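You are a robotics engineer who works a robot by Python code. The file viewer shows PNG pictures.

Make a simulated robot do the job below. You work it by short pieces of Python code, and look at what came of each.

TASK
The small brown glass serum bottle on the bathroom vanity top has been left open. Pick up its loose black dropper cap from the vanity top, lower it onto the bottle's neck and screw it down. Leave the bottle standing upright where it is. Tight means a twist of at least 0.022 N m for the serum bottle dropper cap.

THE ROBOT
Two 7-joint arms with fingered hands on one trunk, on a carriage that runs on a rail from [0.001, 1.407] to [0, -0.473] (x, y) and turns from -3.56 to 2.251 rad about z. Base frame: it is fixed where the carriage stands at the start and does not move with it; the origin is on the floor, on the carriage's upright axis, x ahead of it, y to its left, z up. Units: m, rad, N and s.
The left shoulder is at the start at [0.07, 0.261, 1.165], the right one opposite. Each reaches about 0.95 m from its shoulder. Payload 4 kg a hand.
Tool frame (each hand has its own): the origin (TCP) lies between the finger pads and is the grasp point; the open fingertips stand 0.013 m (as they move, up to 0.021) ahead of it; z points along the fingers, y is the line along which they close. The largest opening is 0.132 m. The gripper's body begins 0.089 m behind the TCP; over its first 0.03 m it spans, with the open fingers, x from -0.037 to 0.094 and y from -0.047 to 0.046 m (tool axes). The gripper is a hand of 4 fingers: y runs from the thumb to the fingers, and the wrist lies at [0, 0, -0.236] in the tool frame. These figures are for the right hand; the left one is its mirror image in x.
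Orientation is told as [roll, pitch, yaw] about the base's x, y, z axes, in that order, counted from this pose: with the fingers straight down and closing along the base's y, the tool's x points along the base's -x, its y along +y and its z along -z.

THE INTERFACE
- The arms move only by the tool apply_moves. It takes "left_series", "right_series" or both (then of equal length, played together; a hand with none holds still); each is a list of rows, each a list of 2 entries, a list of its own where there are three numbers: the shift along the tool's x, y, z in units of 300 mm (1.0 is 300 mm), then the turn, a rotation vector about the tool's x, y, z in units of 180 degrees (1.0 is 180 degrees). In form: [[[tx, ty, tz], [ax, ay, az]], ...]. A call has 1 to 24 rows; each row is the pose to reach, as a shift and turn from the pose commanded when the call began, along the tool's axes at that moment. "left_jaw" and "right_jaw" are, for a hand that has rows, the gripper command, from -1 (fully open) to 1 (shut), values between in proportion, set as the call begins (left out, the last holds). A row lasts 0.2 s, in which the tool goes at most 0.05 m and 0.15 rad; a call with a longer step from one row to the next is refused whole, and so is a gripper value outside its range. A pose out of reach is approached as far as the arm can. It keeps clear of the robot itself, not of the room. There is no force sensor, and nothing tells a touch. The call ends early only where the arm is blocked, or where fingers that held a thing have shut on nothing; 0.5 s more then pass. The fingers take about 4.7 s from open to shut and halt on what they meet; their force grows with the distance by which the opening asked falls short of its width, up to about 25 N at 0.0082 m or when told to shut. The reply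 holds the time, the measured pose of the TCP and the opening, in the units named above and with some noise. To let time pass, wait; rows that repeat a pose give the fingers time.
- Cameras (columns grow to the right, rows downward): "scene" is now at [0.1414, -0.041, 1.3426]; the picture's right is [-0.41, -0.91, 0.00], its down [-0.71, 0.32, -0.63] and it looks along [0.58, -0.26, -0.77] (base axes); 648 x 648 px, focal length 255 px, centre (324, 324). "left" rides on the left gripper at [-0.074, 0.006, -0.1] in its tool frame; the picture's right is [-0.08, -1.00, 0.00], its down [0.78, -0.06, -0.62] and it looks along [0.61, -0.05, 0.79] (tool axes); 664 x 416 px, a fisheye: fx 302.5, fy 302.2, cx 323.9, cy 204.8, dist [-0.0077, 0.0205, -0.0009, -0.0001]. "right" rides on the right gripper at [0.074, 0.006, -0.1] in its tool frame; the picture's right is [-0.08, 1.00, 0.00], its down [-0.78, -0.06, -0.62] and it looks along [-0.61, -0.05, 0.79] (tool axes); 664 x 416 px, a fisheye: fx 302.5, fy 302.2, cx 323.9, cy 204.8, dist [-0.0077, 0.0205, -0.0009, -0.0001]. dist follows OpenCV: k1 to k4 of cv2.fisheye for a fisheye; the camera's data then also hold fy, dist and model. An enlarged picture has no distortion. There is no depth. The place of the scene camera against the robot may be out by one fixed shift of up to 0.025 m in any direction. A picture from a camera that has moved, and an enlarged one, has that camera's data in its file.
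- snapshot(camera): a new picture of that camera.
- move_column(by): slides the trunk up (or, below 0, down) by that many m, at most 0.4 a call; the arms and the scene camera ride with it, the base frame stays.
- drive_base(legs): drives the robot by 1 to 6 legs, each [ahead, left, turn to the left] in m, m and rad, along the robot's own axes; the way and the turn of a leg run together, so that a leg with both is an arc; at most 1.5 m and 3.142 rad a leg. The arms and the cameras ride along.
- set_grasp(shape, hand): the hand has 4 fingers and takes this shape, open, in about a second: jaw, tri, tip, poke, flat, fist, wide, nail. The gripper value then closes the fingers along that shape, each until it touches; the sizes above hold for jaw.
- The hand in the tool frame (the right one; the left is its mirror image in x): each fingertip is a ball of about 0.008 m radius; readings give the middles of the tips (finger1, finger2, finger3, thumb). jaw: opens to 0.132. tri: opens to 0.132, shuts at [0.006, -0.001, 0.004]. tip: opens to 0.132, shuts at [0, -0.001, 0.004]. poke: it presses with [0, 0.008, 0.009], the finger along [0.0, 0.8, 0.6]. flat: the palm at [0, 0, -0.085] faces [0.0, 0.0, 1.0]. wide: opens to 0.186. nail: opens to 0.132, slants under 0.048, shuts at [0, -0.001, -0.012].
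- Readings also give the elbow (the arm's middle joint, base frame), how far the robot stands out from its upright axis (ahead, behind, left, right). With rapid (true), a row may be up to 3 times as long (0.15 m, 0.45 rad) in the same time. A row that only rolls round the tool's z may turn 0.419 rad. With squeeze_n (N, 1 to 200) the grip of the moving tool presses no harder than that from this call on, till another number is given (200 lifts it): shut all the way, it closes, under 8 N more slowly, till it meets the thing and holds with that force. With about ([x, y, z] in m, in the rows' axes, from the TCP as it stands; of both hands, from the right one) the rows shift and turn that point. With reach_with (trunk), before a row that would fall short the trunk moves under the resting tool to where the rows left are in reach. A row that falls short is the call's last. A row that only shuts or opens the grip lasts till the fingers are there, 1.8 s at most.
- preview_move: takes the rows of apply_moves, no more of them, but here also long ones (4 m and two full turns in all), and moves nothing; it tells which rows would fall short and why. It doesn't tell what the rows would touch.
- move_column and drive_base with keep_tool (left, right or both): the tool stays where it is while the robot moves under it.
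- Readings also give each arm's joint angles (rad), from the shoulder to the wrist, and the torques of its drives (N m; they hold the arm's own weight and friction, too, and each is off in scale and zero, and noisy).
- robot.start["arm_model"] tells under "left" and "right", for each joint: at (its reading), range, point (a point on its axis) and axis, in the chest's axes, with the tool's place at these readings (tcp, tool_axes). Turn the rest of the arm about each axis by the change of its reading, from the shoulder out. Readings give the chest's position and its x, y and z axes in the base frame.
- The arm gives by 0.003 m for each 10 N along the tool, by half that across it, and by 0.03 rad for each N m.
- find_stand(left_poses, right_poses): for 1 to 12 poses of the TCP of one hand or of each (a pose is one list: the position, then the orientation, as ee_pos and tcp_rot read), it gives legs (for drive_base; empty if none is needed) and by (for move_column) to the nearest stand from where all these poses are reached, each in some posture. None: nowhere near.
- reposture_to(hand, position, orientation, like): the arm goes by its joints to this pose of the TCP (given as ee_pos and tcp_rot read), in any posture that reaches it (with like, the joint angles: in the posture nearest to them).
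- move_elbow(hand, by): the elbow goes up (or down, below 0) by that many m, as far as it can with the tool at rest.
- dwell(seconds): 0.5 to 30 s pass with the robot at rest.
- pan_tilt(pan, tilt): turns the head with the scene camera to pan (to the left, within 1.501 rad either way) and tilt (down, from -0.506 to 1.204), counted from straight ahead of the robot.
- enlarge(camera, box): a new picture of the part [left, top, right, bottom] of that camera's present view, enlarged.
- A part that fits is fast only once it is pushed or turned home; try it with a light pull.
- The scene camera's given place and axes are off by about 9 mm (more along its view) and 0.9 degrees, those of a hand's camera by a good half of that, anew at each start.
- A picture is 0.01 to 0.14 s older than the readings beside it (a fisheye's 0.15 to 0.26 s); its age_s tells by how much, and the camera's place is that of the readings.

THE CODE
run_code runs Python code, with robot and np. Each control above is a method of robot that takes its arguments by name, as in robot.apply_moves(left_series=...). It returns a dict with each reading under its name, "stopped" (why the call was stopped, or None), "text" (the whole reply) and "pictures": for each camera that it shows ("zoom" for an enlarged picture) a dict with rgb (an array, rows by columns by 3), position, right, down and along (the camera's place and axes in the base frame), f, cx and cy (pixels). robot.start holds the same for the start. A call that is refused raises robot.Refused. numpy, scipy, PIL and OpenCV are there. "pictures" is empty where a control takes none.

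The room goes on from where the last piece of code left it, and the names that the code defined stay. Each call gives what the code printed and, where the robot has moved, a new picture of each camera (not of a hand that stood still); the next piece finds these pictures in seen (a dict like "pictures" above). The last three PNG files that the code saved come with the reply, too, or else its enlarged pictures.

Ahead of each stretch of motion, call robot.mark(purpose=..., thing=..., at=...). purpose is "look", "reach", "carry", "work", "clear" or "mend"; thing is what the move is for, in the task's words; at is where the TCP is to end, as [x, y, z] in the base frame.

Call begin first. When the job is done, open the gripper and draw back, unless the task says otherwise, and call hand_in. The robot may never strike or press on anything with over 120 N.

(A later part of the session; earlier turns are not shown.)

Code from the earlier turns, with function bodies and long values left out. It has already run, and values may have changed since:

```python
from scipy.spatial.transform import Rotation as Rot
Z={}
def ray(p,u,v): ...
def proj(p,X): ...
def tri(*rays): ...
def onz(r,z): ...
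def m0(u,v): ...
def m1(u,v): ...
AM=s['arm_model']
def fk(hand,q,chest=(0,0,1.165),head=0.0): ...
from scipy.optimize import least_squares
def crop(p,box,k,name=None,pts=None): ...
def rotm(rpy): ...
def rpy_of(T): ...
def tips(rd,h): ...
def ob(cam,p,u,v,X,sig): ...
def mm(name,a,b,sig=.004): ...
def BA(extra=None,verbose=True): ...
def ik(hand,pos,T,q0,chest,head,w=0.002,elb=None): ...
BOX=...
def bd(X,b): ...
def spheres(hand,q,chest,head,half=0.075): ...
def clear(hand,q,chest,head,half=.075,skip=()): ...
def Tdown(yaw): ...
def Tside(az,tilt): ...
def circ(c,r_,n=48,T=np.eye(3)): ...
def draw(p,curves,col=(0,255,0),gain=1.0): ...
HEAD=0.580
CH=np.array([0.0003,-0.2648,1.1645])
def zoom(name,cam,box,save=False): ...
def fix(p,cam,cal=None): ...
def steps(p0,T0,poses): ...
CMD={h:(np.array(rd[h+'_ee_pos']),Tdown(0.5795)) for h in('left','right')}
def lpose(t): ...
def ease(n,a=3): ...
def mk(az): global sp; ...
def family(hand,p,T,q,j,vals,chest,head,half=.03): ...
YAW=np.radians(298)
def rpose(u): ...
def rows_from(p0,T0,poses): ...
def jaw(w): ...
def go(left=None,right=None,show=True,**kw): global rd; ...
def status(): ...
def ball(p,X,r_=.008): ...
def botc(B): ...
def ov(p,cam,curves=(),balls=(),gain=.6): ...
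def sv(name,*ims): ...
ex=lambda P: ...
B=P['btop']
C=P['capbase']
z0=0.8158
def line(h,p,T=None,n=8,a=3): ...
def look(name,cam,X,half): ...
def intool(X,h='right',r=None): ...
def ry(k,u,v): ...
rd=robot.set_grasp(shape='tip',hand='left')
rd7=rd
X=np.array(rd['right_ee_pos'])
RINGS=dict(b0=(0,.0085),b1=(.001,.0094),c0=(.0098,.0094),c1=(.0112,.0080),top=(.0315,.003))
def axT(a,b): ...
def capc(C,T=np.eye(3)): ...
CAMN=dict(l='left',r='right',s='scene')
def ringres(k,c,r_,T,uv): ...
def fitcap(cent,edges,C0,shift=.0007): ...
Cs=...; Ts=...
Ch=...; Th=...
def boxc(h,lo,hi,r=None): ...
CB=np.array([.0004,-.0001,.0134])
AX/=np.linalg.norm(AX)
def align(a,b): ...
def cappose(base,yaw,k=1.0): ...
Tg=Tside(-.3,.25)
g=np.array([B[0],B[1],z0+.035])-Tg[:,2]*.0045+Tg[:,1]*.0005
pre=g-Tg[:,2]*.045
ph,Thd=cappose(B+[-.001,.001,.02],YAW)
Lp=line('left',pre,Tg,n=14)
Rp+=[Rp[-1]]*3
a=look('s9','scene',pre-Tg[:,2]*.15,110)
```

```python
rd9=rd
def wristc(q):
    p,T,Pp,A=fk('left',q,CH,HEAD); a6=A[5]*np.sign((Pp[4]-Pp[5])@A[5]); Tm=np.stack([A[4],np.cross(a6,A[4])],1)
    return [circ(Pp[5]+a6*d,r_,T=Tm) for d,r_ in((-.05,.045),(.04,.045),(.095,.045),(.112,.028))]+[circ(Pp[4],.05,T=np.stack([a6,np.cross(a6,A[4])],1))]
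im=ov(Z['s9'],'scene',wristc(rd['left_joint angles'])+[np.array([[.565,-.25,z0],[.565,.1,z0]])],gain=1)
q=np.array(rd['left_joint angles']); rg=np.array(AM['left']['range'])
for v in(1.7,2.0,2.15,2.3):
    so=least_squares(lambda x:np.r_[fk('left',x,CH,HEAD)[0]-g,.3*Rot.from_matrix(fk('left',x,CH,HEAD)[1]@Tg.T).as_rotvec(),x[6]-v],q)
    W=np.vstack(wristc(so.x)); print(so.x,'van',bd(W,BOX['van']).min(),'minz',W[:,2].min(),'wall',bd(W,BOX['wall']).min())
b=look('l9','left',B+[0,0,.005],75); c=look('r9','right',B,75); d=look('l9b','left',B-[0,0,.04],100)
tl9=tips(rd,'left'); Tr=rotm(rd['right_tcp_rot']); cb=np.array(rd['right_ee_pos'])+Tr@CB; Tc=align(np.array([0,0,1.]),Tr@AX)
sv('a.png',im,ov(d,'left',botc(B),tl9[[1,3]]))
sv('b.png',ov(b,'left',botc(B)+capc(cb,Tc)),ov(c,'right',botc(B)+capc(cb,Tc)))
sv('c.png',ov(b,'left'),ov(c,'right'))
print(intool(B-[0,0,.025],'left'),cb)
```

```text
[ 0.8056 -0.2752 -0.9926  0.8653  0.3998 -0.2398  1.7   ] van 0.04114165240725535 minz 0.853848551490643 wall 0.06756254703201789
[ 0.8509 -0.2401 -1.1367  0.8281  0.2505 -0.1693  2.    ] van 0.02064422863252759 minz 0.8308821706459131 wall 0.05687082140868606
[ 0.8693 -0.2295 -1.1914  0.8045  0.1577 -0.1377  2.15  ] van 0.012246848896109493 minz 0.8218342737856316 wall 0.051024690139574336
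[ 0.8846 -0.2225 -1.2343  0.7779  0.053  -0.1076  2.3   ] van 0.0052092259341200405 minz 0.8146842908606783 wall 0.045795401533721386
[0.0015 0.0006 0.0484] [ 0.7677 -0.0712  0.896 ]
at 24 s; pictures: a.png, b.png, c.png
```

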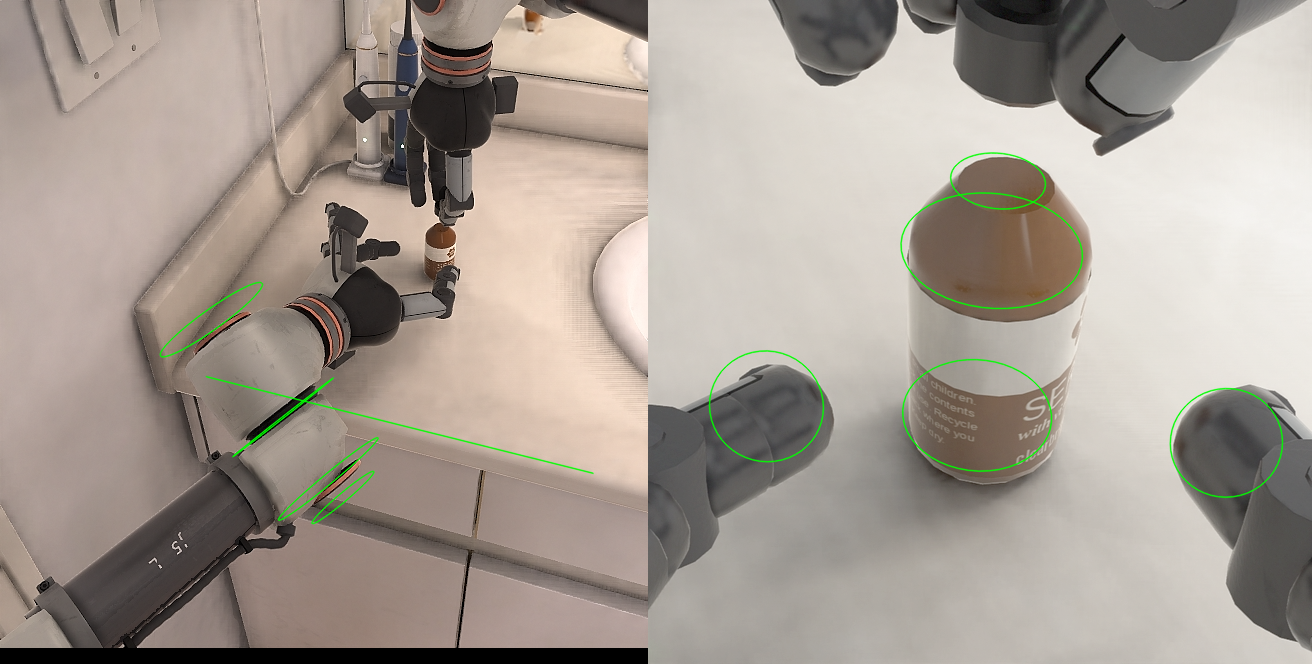

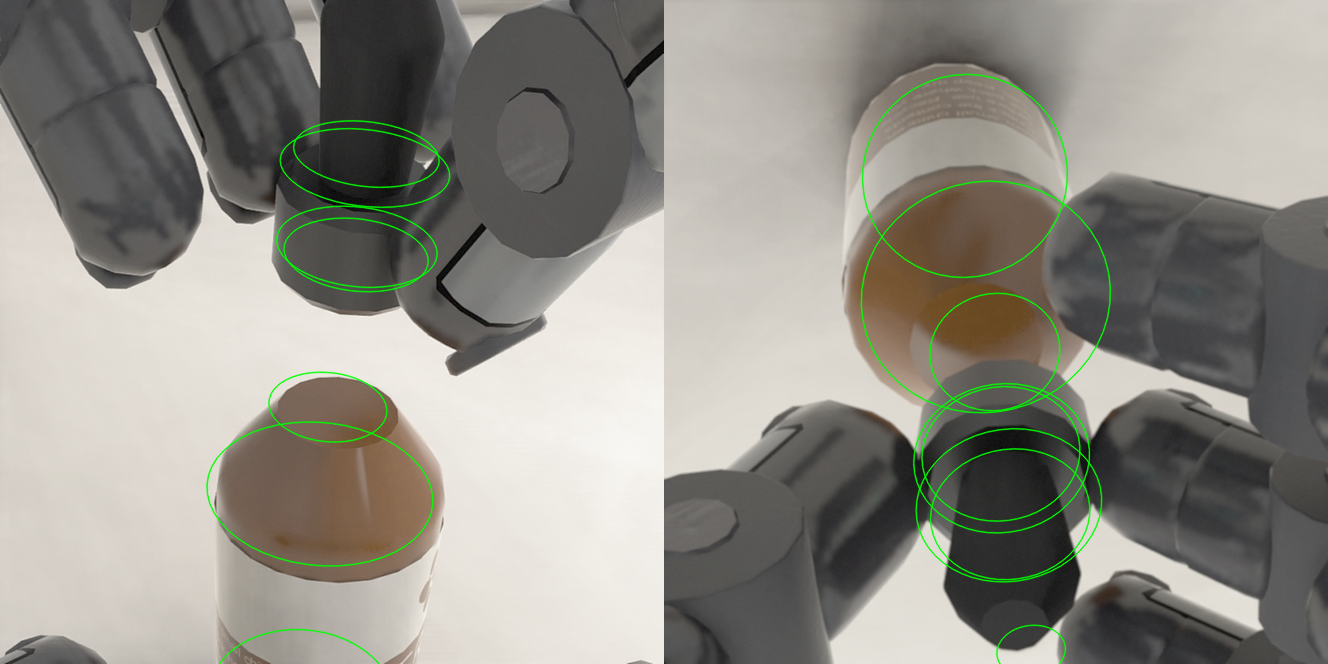

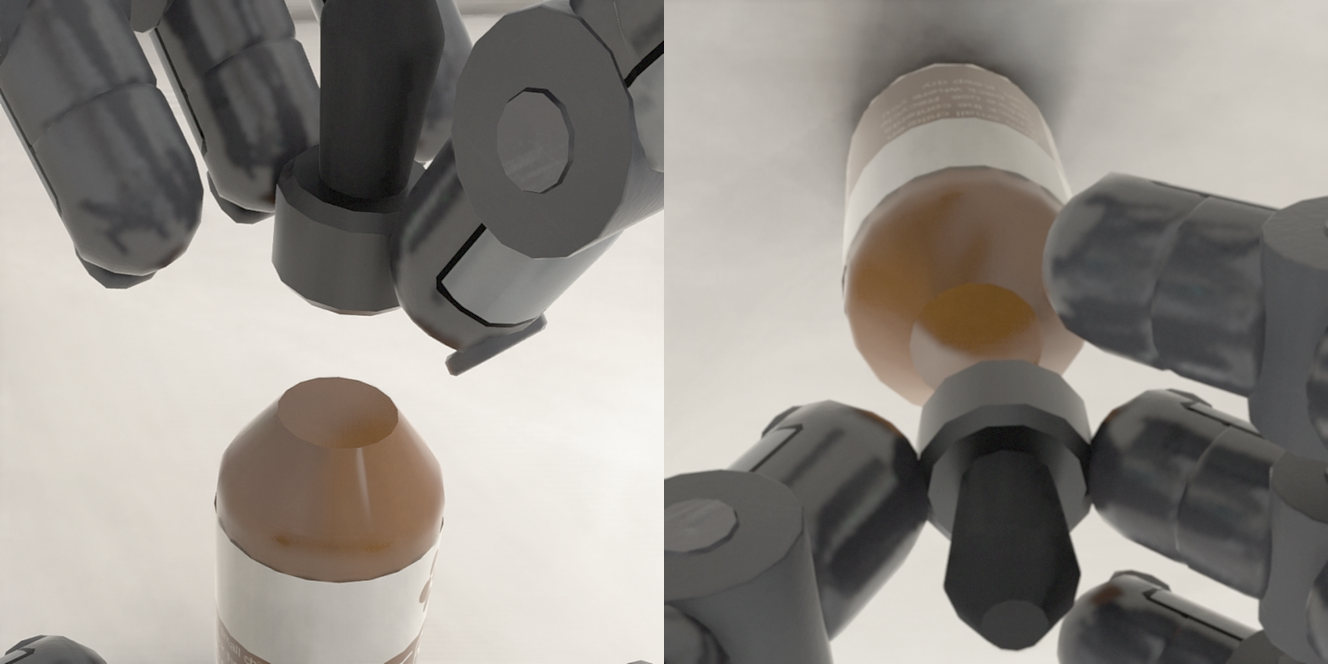

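```python
Bt,e=tri(ry('l9',338,413),ry('r9',312,341)); print('btop',Bt,e,onz(ry('l9',338,413),.8755),onz(ry('r9',312,341),.8755))
Tl=rotm(rd['left_tcp_rot']); pl=np.array(rd['left_ee_pos'])
def onplane(r,p,n): o,d=r; return o+d*((p-o)@n)/(d@n)
for uv in[(185,418),(524,445),(129,418),(585,447)]: print(uv,intool(onplane(ry('l9b',*uv),pl+Tl[:,2]*.0045,Tl[:,2]),'left'))
print('bottle at pinch height',intool(onz(ry('l9',338,413),.8755)-[0,0,.025],'left'),intool(Bt-[0,0,.025],'left'))
Ch,Th=fitcap([('r9','top',(351,625))],
  [('l9','b0',[(355,315)]),('l9','b1',[(272,255),(330,307)]),('l9','c0',[(275,182),(345,231)]),('l9','c1',[(360,211),(293,172)]),
   ('r9','b1',[(343,359),(275,380),(405,378)]),('r9','c0',[(345,405)]),('r9','c1',[(345,425),(265,490),(422,485)])],cb)
print('cap base in tool',intool(Ch),'axis in tool',Th[:,2]@rotm(rd['right_tcp_rot']))
print(intool(onplane(ry('r9',351,625),np.array(rd['right_ee_pos'])-Tr[:,2]*.018,Tr[:,2])),intool(onplane(ry('r7',370,512),np.array(rd7['right_ee_pos'])+[0,0,.018],np.array([0,0,1])),r=rd7))
print(intool(Z['r9']['position']),intool(Z['r7']['position'],r=rd7))
```

```text
btop [ 0.7651 -0.0692  0.8762] [0.0007, 0.0007] [ 0.7664 -0.0704  0.8755] [ 0.7653 -0.0688  0.8755]
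(185, 418) [0.0006 0.023  0.0045]
(524, 445) [ 0.0018 -0.0273  0.0045]
(129, 418) [0.0013 0.0311 0.0045]
(585, 447) [ 0.0015 -0.0364  0.0045]
bottle at pinch height [ 0.0019 -0.0008  0.0471] [ 0.0016 -0.0001  0.0454]
fit 6.4 [ 0.7672 -0.0698  0.8937] axis [-0.0335 -0.0489  0.9982] offs [-0.0002 -0.0004  0.0002  0.0002  0.0004 -0.0002]
cap base in tool [ 0.0019 -0.0001  0.0157] axis in tool [-0.0293  0.0154 -0.9995]
[ 0.0034  0.0008 -0.018 ] [-0.0003  0.002  -0.018 ]
[ 0.0743  0.0062 -0.099 ] [ 0.0729  0.0054 -0.1009]
at 24 s; pictures: none, as the robot has not moved
```

```python
p,T=CMD['left']; g=p+T@[0,.001,.042]; Tg=Tside(-.3,.26)
robot.mark(purpose='reach',thing='serum bottle',at=[float(x) for x in g])
go(left=line('left',g,Tg,n=6),left_jaw=jaw(.041))
a=look('l10','left',B-[0,0,.02],125); b=look('r10','right',B-[0,0,.03],125); c=look('s10','scene',B-[0,0,.02],25)
sv('a.png',ov(a,'left'),ov(b,'right')); sv('b.png',ov(c,'scene'))
print(tips(rd,'left'))
```

```text
t 25.3 stopped None chest [0.0002, -0.2642, 1.1652] ["left joints allow a turn about the tool's z of"] []
left [ 0.762  -0.0656  0.8541] err [0.0004 0.0003 0.0014] [-0.0007  0.0021  0.0052] w 0.0415 
   q [0.866, -0.223, -1.183, 0.834, 0.195, -0.169, 2.108] tq [20.13, -7.97, 1.85, 7.71, -1.41, 0.93, 0.05] elbow [0.2062, 0.05, 0.9435] 
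   tips [[-0.0238, 0.103, -0.0119], [0.0, 0.0277, 0.0048], [0.0235, 0.1006, -0.0109], [0.0001, -0.0299, 0.0038]]
right [ 0.7671 -0.0712  0.909 ] err [ 0.0006 -0.002   0.0001] [ 0.0018 -0.0013  0.0022] w 0.0133 
   q [1.553, 0.41, -1.606, 0.693, -1.574, 1.47, -2.766] tq [23.48, -0.64, 6.17, 0.03, 0.65, -0.1, 0.05] elbow [0.5615, -0.352, 1.1604] 
   tips [[0.0235, 0.012, 0.0048], [-0.0002, 0.0163, 0.0047], [-0.0232, 0.0127, 0.0047], [-0.0002, -0.0153, 0.0034]]
[[ 0.7868  0.0345  0.88  ]
 [ 0.7745 -0.0404  0.8528]
 [ 0.7753  0.0355  0.8341]
 [ 0.7568 -0.0953  0.8531]]
at 25 s; pictures: scene, left, a.png, b.png
```

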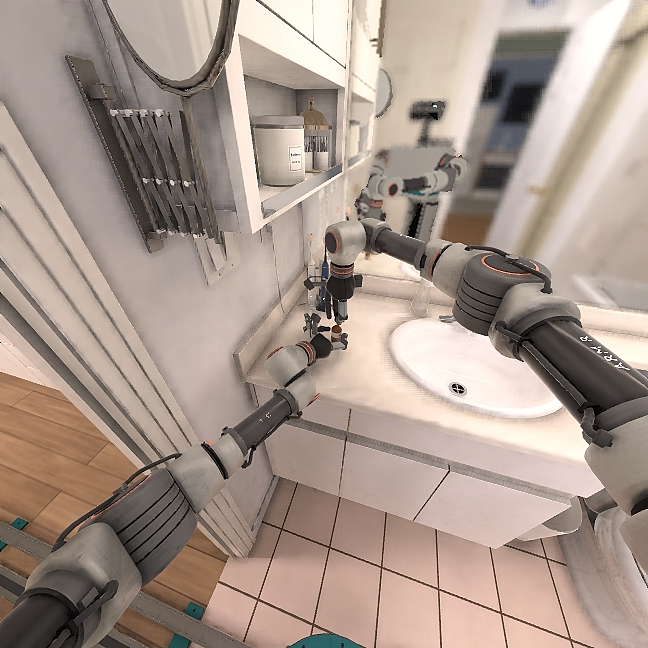

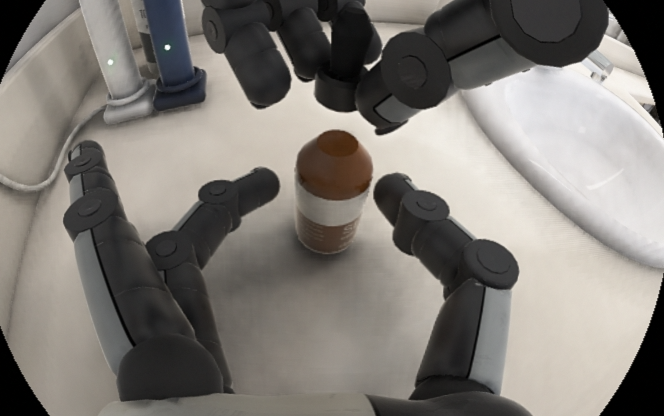

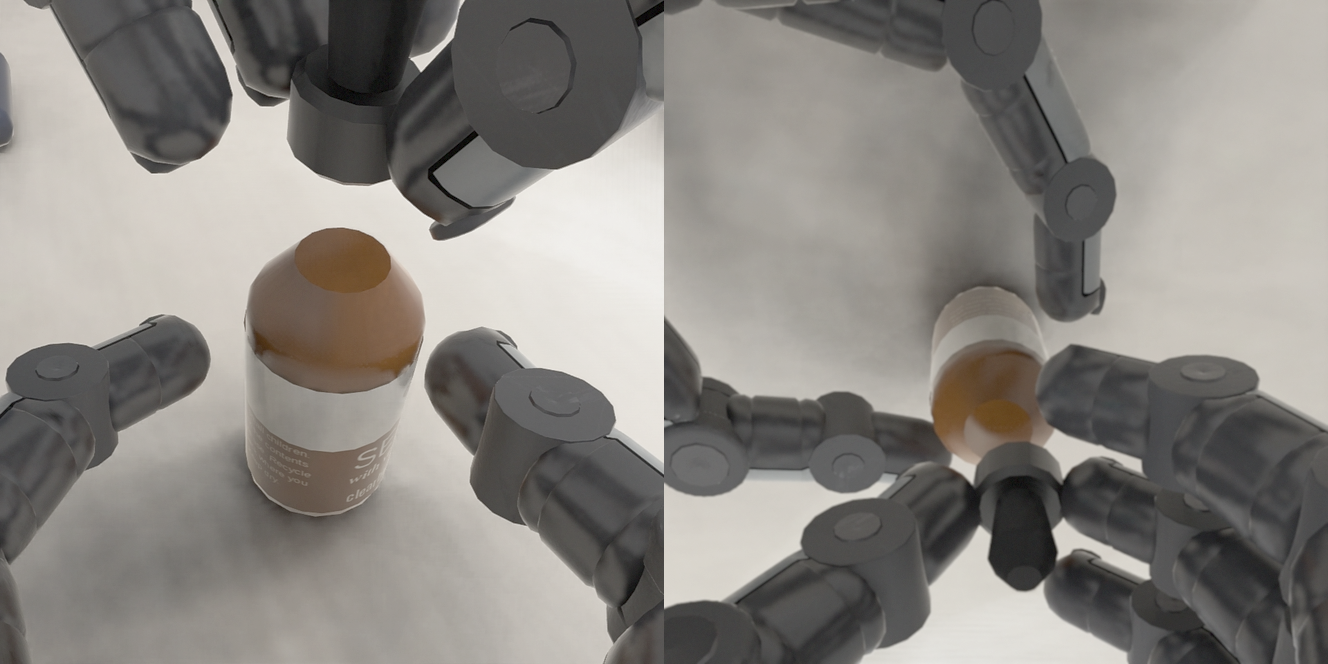

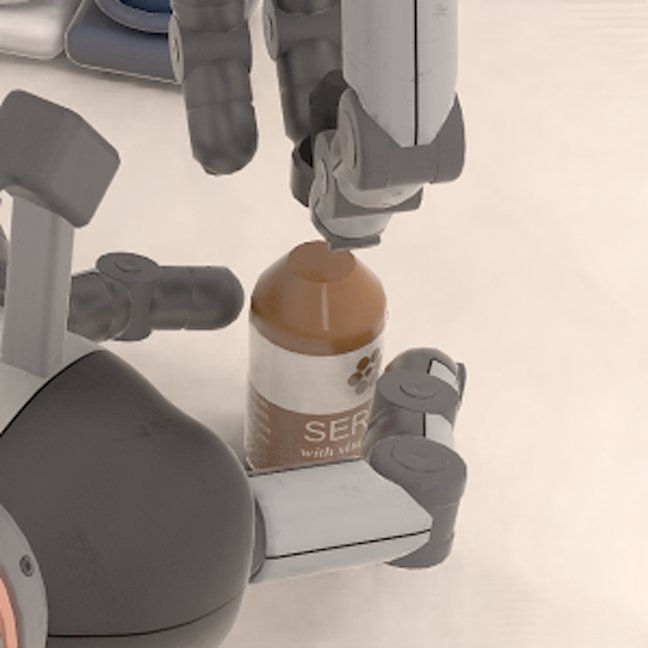

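```python
Tl=rotm(rd['left_tcp_rot']); pl=np.array(rd['left_ee_pos'])
f2=tri(ry('l10',169,357),ry('r10',401,290),ry('s10',212,297)); bt=tri(ry('l10',343,260),ry('s10',322,262),ry('r10',336,432))
print(f2,bt)
fa=onz(ry('l10',169,357),.8528); fb=onz(ry('l10',474,374),.8531); bb=onz(ry('l10',343,260),.8755)
print(fa,fb,bb,(bb-(fa+fb)/2)*[1,1,0]@Tl)
print((bt[0]-f2[0])*[1,1,0]@Tl)
```

```text
(array([ 0.7723, -0.041 ,  0.8544]), [0.0007, 0.0009, 0.0007]) (array([ 0.7661, -0.0696,  0.8775]), [0.0011, 0.0009, 0.0003])
[ 0.7746 -0.0412  0.8528] [ 0.7579 -0.0962  0.8531] [ 0.7697 -0.0711  0.8755] [-0.001  -0.0013  0.0039]
[-0.0006 -0.0292  0.0023]
at 25 s; pictures: none, as the robot has not moved
```

```python
p,T=CMD['left']; g=p+T@[.0014,-.0028,.0027]
go(left=[(g,T)]*5,left_jaw=jaw(.024),squeeze_n=12)
a=look('l11','left',B-[0,0,.02],125); b=look('r11','right',B,80); c=look('s11','scene',B-[0,0,.02],25)
sv('a.png',ov(a,'left'),ov(b,'right')); sv('b.png',ov(Z['s10'],'scene'),ov(c,'scene'))
print(tips(rd,'left'),[ (Z[k]['cx'],Z[k]['cy']) for k in('s10','s11')])
```

```text
t 26.7 stopped None chest [0.0002, -0.264, 1.1652] ["left joints allow a turn about the tool's z of"] []
left [ 0.7631 -0.0702  0.8502] err [ 0.0002 -0.001  -0.0004] [-0.0012  0.0022  0.0042] w 0.0277 
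   q [0.862, -0.236, -1.176, 0.815, 0.188, -0.162, 2.101] tq [20.5, -8.7, 1.78, 8.18, -1.39, 1.07, 0.01] elbow [0.2122, 0.0478, 0.9429] 
   tips [[-0.0231, 0.0936, -0.0035], [0.0, 0.0211, 0.0048], [0.0228, 0.0896, -0.0029], [-0.0003, -0.0229, 0.0036]]
right [ 0.7672 -0.0711  0.909 ] err [ 0.0007 -0.0019  0.0001] [ 0.0018 -0.0013  0.0022] w 0.0138 
   q [1.553, 0.41, -1.606, 0.693, -1.574, 1.47, -2.766] tq [23.49, -0.54, 6.24, 0.0, 0.66, -0.14, 0.07] elbow [0.5615, -0.352, 1.1604] 
   tips [[0.0233, 0.0122, 0.0047], [0.0004, 0.0177, 0.0058], [-0.0228, 0.0126, 0.0051], [-0.0005, -0.0159, 0.003]]
[[ 0.7929  0.0186  0.8732]
 [ 0.7737 -0.0514  0.8489]
 [ 0.7809  0.018   0.8288]
 [ 0.7598 -0.0931  0.8496]] [(155.5, 233.3), (155.5, 233.3)]
at 27 s; pictures: scene, left, a.png, b.png
```

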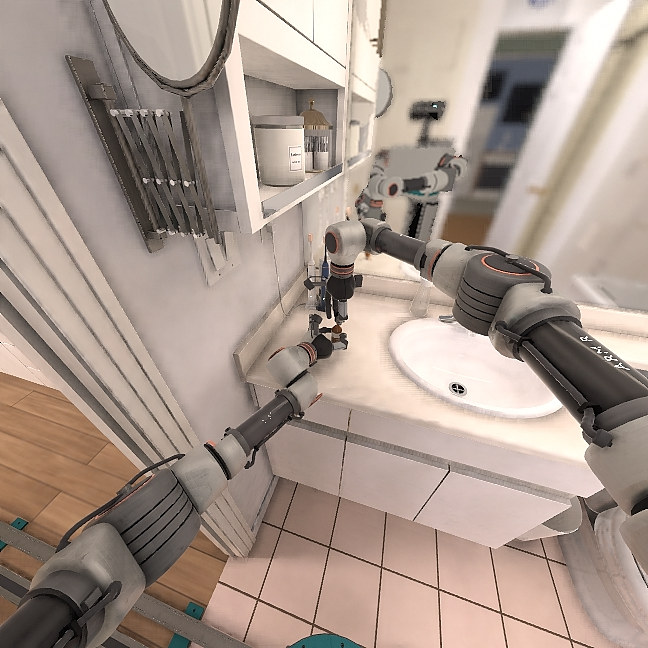

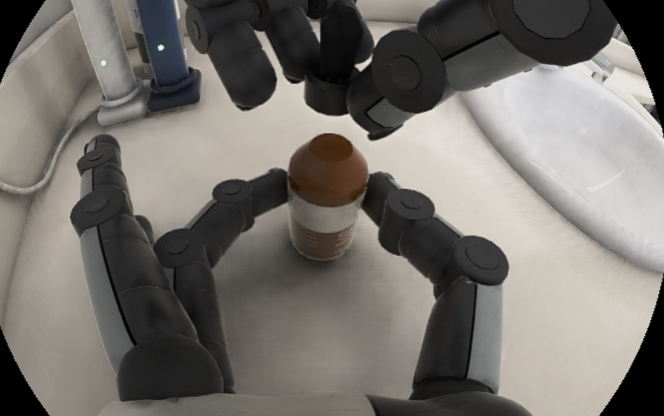

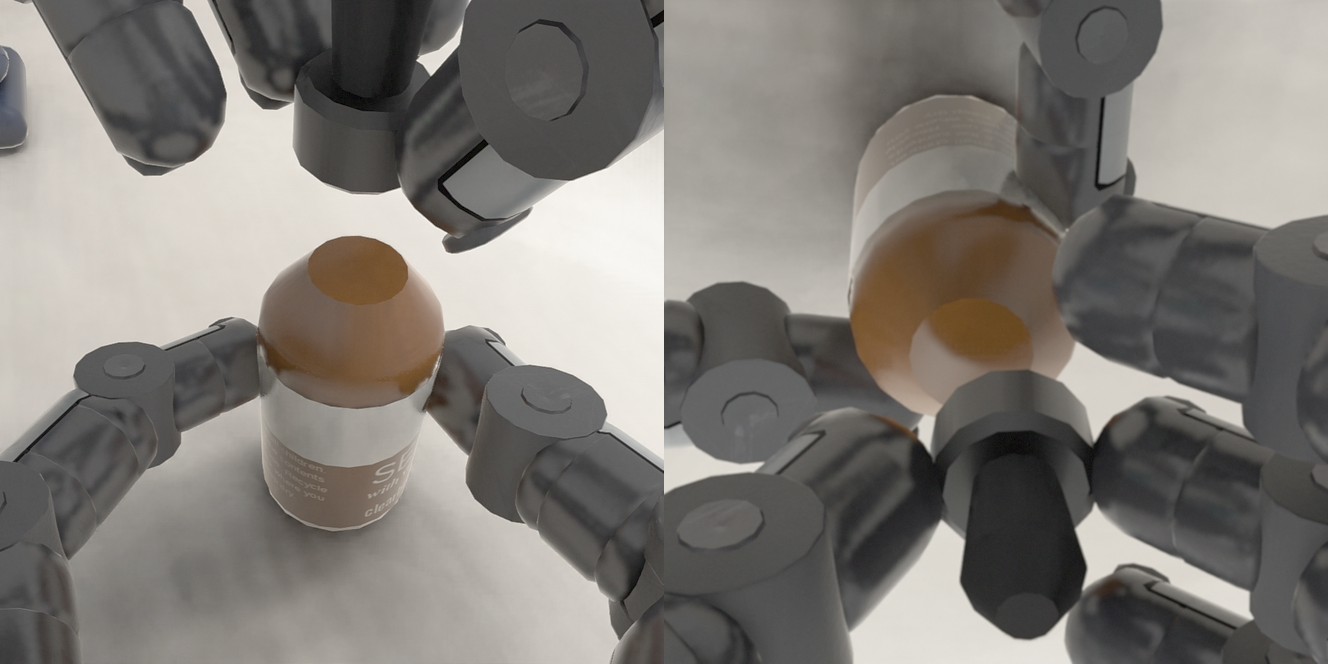

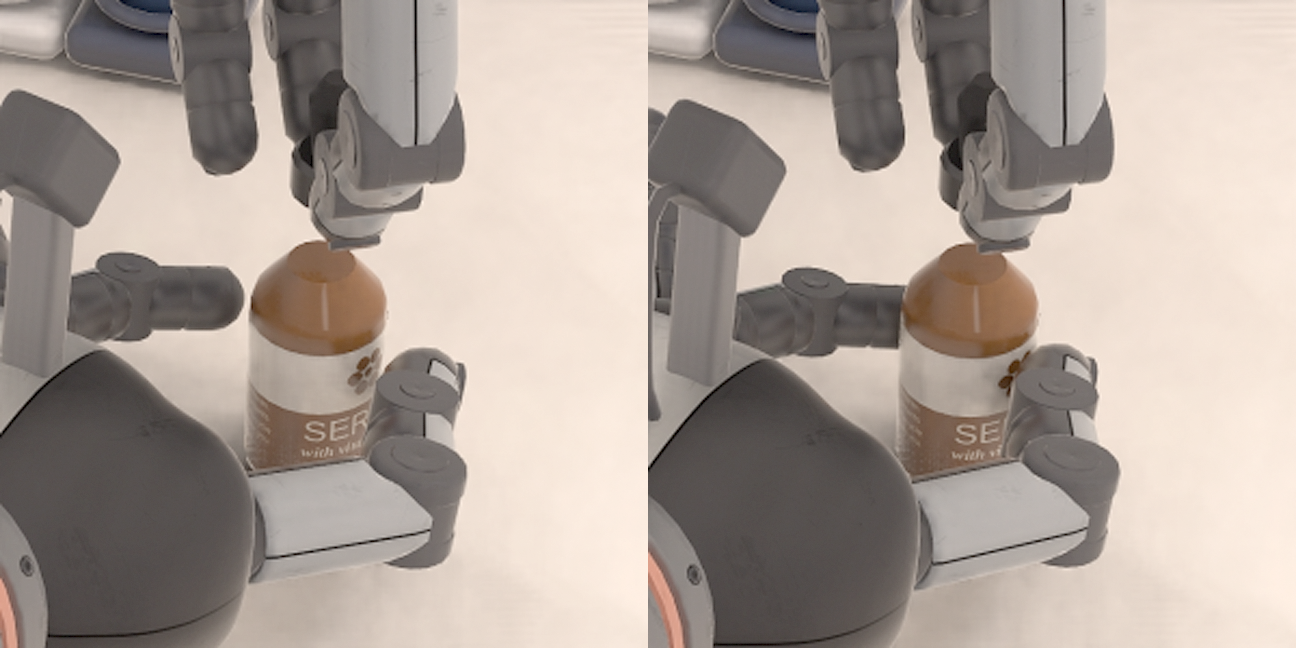

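```python
def fitboth(cent,edges,bt,C0,B0,shift=.001):
    ks=sorted({e[0] for e in cent+edges+bt})
    def f(x):
        T=axT(x[3],x[4]); res=[]; off={k:x[8+3*i:11+3*i] for i,k in enumerate(ks)}
        for k,rn,uv in cent:
            o,d=ry(k,*uv); res+=list(np.cross(x[:3]+off[k]+T[:,2]*RINGS[rn][0]-o,d)/.00015)
        for k,uv in bt:
            o,d=ry(k,*uv); res+=list(np.cross(x[5:8]+off[k]-o,d)/.00015)
        for k,rn,uvs in edges:
            for uv in uvs: res.append(ringres(k,x[:3]+off[k]+T[:,2]*RINGS[rn][0],RINGS[rn][1],T,uv)/.0002)
        return np.r_[res,x[8:]/shift]
    so=least_squares(f,np.r_[C0,0,0,B0,np.zeros(3*len(ks))],x_scale=np.r_[[.001]*3,.03,.03,[.001]*3*(len(ks)+1)])
    x=so.x; print('fit',so.cost.round(1),'cap',x[:3],'axis',axT(*x[3:5])[:,2],'btop',x[5:8],'cap-btop',x[:3]-x[5:8],'offs',x[8:])
    return x[:3],axT(*x[3:5]),x[5:8],{k:x[8+3*i:11+3*i] for i,k in enumerate(ks)}
Ch,Th,Bt,off=fitboth([('r11','top',(363,614))],
 [('l11','b0',[(362,193)]),('l11','b1',[(293,148),(330,184)]),('l11','c0',[(296,85),(370,131)]),('l11','c1',[(372,112),(312,88)]),
  ('r11','b1',[(358,369),(290,386),(410,388)]),('r11','c0',[(360,414)]),('r11','c1',[(360,432),(279,490),(427,485)]),('s11','c0',[(292,155)]),('s11','b1',[(292,188)])],
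 [('l11',(358,270)),('r11',(306,354)),('s11',(325,264))],Ch,B)
Tr=rotm(rd['right_tcp_rot'])
print('cap base in tool',intool(Ch),'axis in tool',Th[:,2]@Tr)
sv('a.png',*[ov(Z[k],CAMN[k[0]],capc(Ch+off[k],Th)+botc(Bt+off[k])) for k in('l11','r11')])
```

```text
fit 11.7 cap [ 0.7691 -0.0703  0.8945] axis [-0.0342 -0.025   0.9991] btop [ 0.7651 -0.0705  0.8767] cap-btop [0.004  0.0002 0.0179] offs [ 0.0004 -0.0006 -0.0003 -0.0004  0.0004  0.0002  0.      0.0002  0.0001]
cap base in tool [-0.0002  0.0011  0.0146] axis in tool [-0.0079  0.0261 -0.9996]
at 27 s; pictures: a.png
```

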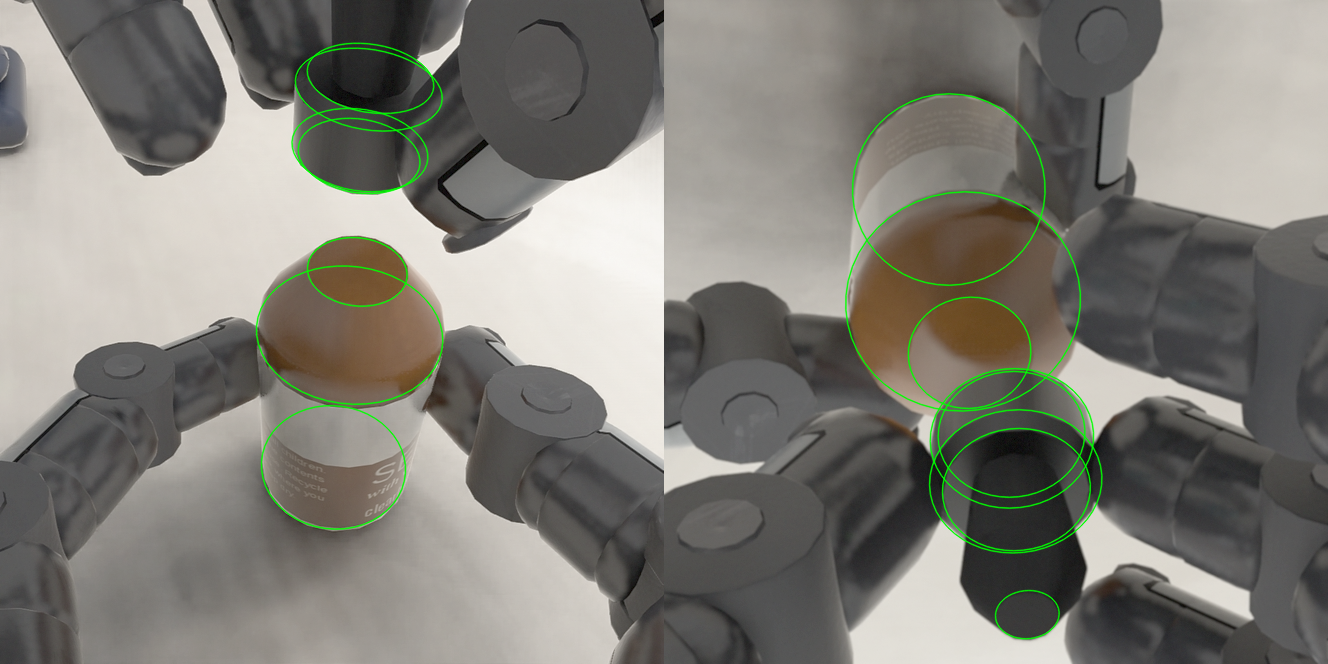

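```python
CB=np.array([0.0003,.0007,.0148])
def nudge(dp,axis=None,gain=1.0):
    p,T=CMD['right']; base=p+T@CB
    if axis is not None: T=Rot.from_rotvec(gain*Rot.from_matrix(align(axis,np.array([0,0,1.]))).as_rotvec()).as_matrix()@T
    return base+dp-T@CB,T
pn,Tn=nudge(Bt+[0,0,.003]-Ch,Th[:,2])
robot.mark(purpose='carry',thing='black dropper cap',at=[float(pn[0]),float(pn[1]),float(pn[2]-.003)])
go(right=line('right',pn,Tn,n=5,a=2))
a=look('l12','left',B+[0,0,.005],100); b=look('r12','right',B+[0,0,.005],70); c=look('s12','scene',B-[0,0,.02],25)
sv('a.png',ov(a,'left'),ov(b,'right')); sv('b.png',ov(c,'scene'))
```

```text
t 28.2 stopped None chest [0.0008, -0.2656, 1.1652] ["right joints allow a turn about the tool's z of"] []
left [ 0.7629 -0.0699  0.8503] err [ 0.     -0.0007 -0.0003] [-0.0025  0.0016 -0.0006] w 0.0278 
   q [0.862, -0.236, -1.176, 0.815, 0.19, -0.162, 2.103] tq [20.78, -9.85, 1.45, 7.79, -1.35, 1.24, 0.0] elbow [0.2122, 0.0478, 0.9429] 
   tips [[-0.0227, 0.0864, -0.0006], [0.0, 0.0211, 0.0048], [0.0229, 0.079, 0.0043], [0.0001, -0.0215, 0.0033]]
right [ 0.7647 -0.0704  0.8953] err [ 0.0017 -0.0014  0.0012] [-0.     -0.0021 -0.    ] w 0.0134 
   q [1.534, 0.372, -1.609, 0.62, -1.566, 1.491, -2.8] tq [22.16, -0.7, 5.5, 0.42, 0.65, -0.2, 0.14] elbow [0.5607, -0.3368, 1.15] 
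   tips [[0.0233, 0.0122, 0.0047], [0.0004, 0.0177, 0.0058], [-0.0228, 0.0126, 0.0051], [0.0001, -0.0164, 0.0048]]
at 28 s; pictures: scene, right, a.png, b.png
```

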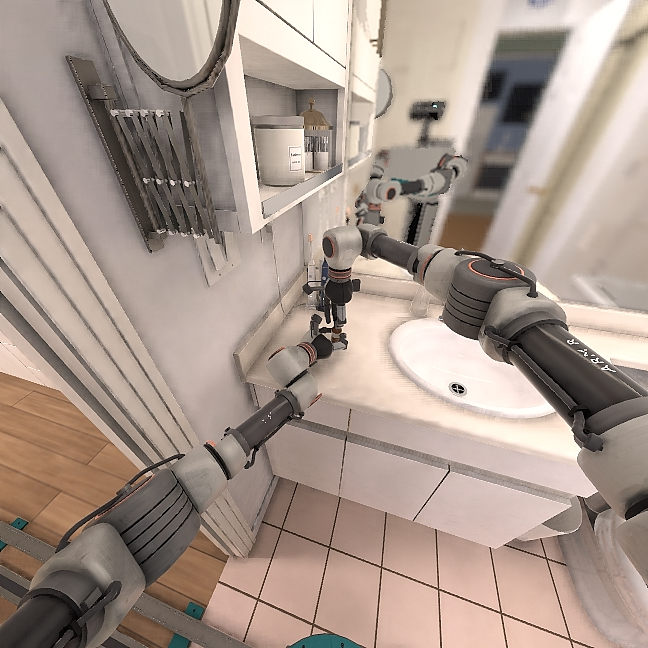

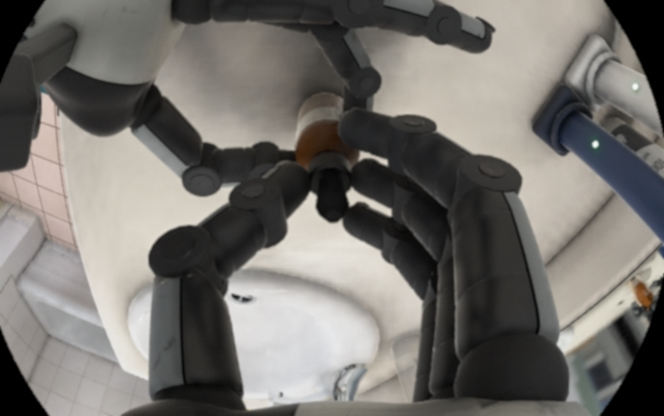

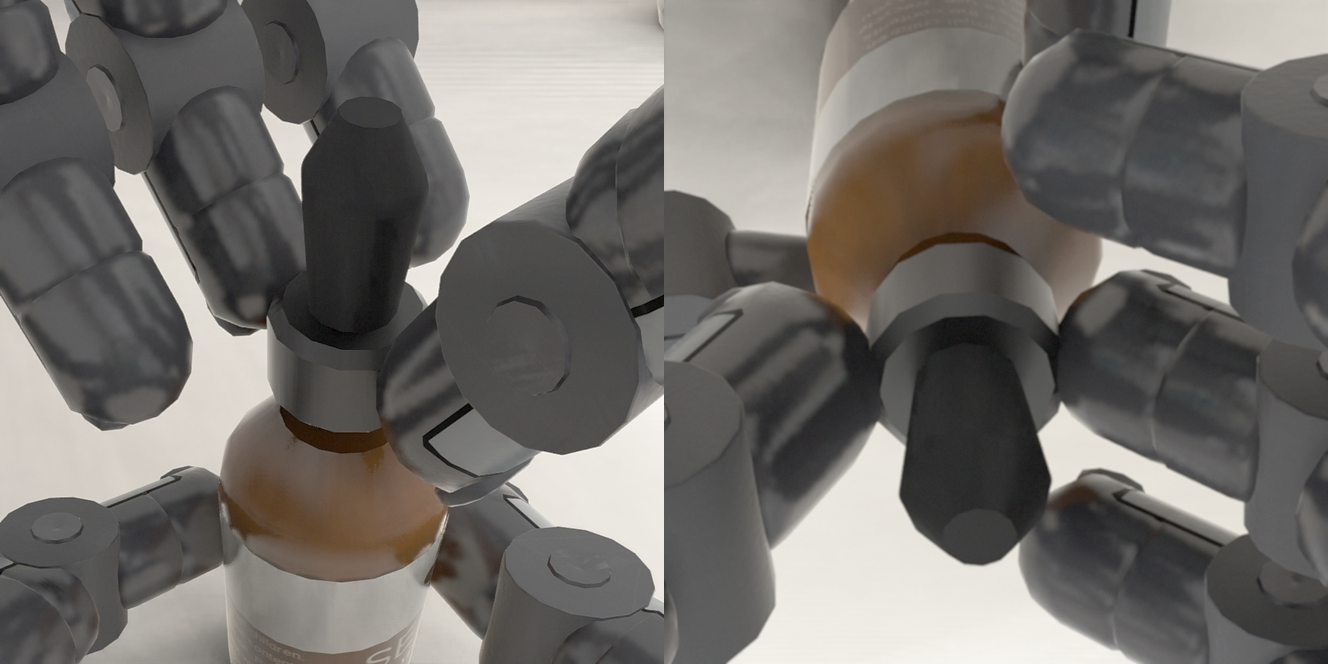

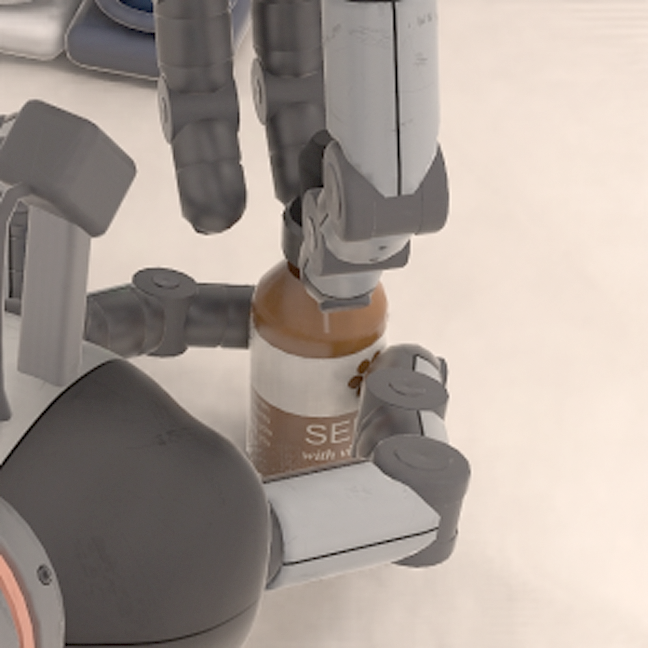

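```python
def fitboth(cent,edges,bt,be,C0,B0,shift=.001):
    ks=sorted({e[0] for e in cent+edges+bt+be})
    def f(x):
        T=axT(x[3],x[4]); res=[]; off={k:x[8+3*i:11+3*i] for i,k in enumerate(ks)}
        for k,rn,uv in cent:
            o,d=ry(k,*uv); res+=list(np.cross(x[:3]+off[k]+T[:,2]*RINGS[rn][0]-o,d)/.00015)
        for k,uv in bt:
            o,d=ry(k,*uv); res+=list(np.cross(x[5:8]+off[k]-o,d)/.00015)
        for k,rn,uvs in edges:
            for uv in uvs: res.append(ringres(k,x[:3]+off[k]+T[:,2]*RINGS[rn][0],RINGS[rn][1],T,uv)/.0002)
        for k,dz,r_,uvs in be:
            for uv in uvs: res.append(ringres(k,x[5:8]+off[k]-[0,0,dz],r_,np.eye(3),uv)/.0002)
        return np.r_[res,x[8:]/shift,(x[5:8]-B0)/.002]
    so=least_squares(f,np.r_[C0,0,0,B0,np.zeros(3*len(ks))],x_scale=np.r_[[.001]*3,.03,.03,[.001]*3*(len(ks)+1)])
    x=so.x; print('fit',so.cost.round(1),'cap',x[:3],'axis',axT(*x[3:5])[:,2],'btop',x[5:8],'cap-btop',x[:3]-x[5:8],'offs',x[8:])
    return x[:3],axT(*x[3:5]),x[5:8],{k:x[8+3*i:11+3*i] for i,k in enumerate(ks)}
Ch,Th,Bt2,off=fitboth([('r12','top',(314,536)),('l12','top',(370,112))],
 [('l12','b0',[(343,432)]),('l12','b1',[(268,378),(305,419)]),('l12','c0',[(268,310),(345,371)]),('l12','c1',[(352,350),(288,322)]),
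  ('r12','b1',[(305,242),(235,260),(365,265)]),('r12','c0',[(305,293)]),('r12','c1',[(305,316),(220,385),(385,378)]),('s12','c0',[(283,215)]),('s12','b1',[(282,248)])],
 [('s12',(326,265))],[('l12',0,.0078,[(280,410),(335,452),(387,441)]),('r12',0,.0078,[(298,233),(250,247),(348,252)]),('l12',.0135,.016,[(330,581)]),('r12',.0135,.016,[(290,89),(142,230)])],Bt+[0,0,.004],Bt)
Tr=rotm(rd['right_tcp_rot'])
print('cap base in tool',intool(Ch),'axis in tool',Th[:,2]@Tr)
sv('a.png',*[ov(Z[k],CAMN[k[0]],capc(Ch+off[k],Th)+botc(Bt2+off[k])) for k in('l12','r12')])
```

```text
fit 28.0 cap [ 0.7639 -0.0694  0.882 ] axis [-0.0019  0.0178  0.9998] btop [ 0.7644 -0.0697  0.877 ] cap-btop [-0.0005  0.0003  0.005 ] offs [ 0.0001 -0.0006 -0.0001 -0.0002  0.0015  0.0002 -0.     -0.0006  0.    ]
cap base in tool [ 0.0014 -0.0006  0.0133] axis in tool [ 0.0066  0.0327 -0.9994]
at 28 s; pictures: a.png
```

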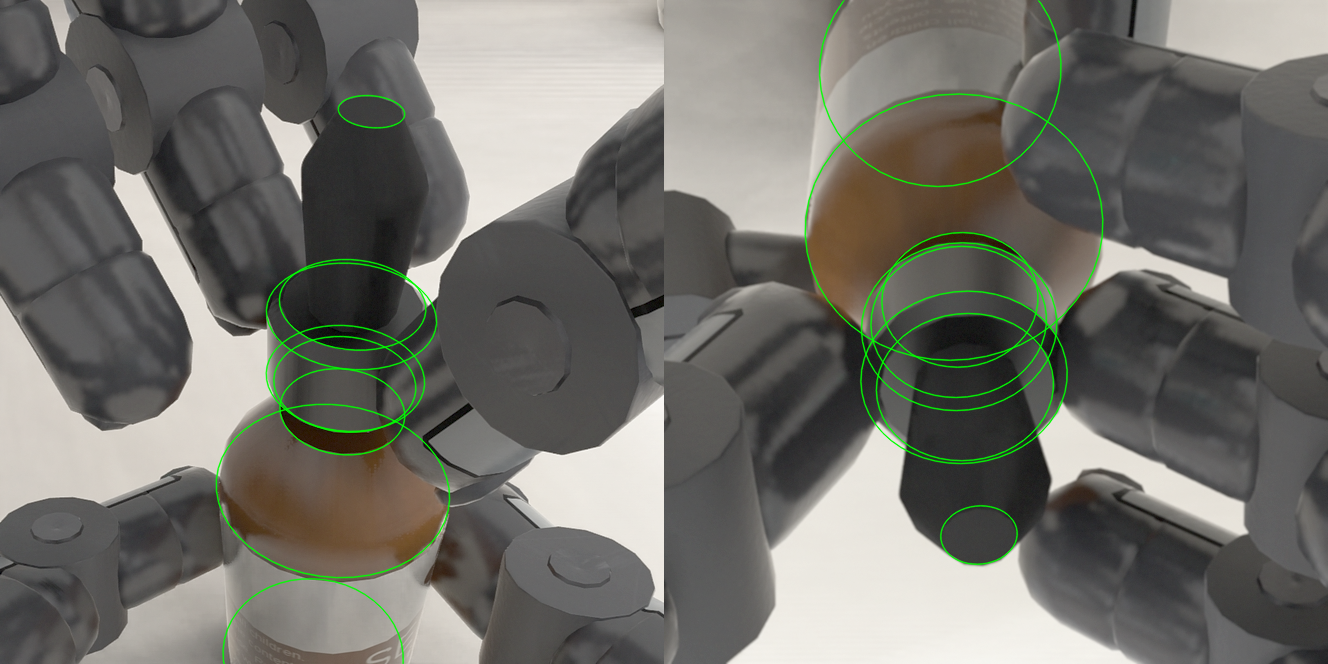

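```python
pn,Tn=nudge(np.array([.0002,-.0001,-.0048]),Th[:,2],.5)
go(right=line('right',pn,Tn,n=4,a=2))
a=look('l13','left',B+[0,0,.005],100); b=look('r13','right',B+[0,0,.005],70); c=look('s13','scene',B-[0,0,.02],25)
sv('a.png',ov(a,'left'),ov(b,'right')); sv('b.png',ov(c,'scene'))
```

```text
t 29.2 stopped None chest [0.0007, -0.2656, 1.1651] ["right joints allow a turn about the tool's z of"] []
left [ 0.7629 -0.0703  0.8502] err [ 0.     -0.0011 -0.0004] [-0.0015  0.0013  0.0042] w 0.0278 
   q [0.862, -0.237, -1.175, 0.815, 0.188, -0.162, 2.101] tq [21.48, -9.44, 1.78, 7.87, -1.32, 1.32, -0.05] elbow [0.2122, 0.0478, 0.9429] 
   tips [[-0.0227, 0.0864, -0.0006], [0.0, 0.0211, 0.0048], [0.0229, 0.079, 0.0043], [0.0001, -0.0215, 0.0033]]
right [ 0.7644 -0.069   0.8896] err [0.0012 0.0002 0.0003] [ 0.0005 -0.0015  0.001 ] w 0.0134 
   q [1.524, 0.379, -1.606, 0.628, -1.564, 1.478, -2.8] tq [21.6, -0.62, 5.25, -0.03, 0.49, -0.11, 0.07] elbow [0.5594, -0.338, 1.1454] 
   tips [[0.0233, 0.0122, 0.0047], [0.0004, 0.0177, 0.0058], [-0.0228, 0.0126, 0.0051], [0.0001, -0.0164, 0.0048]]
at 29 s; pictures: scene, right, a.png, b.png
```

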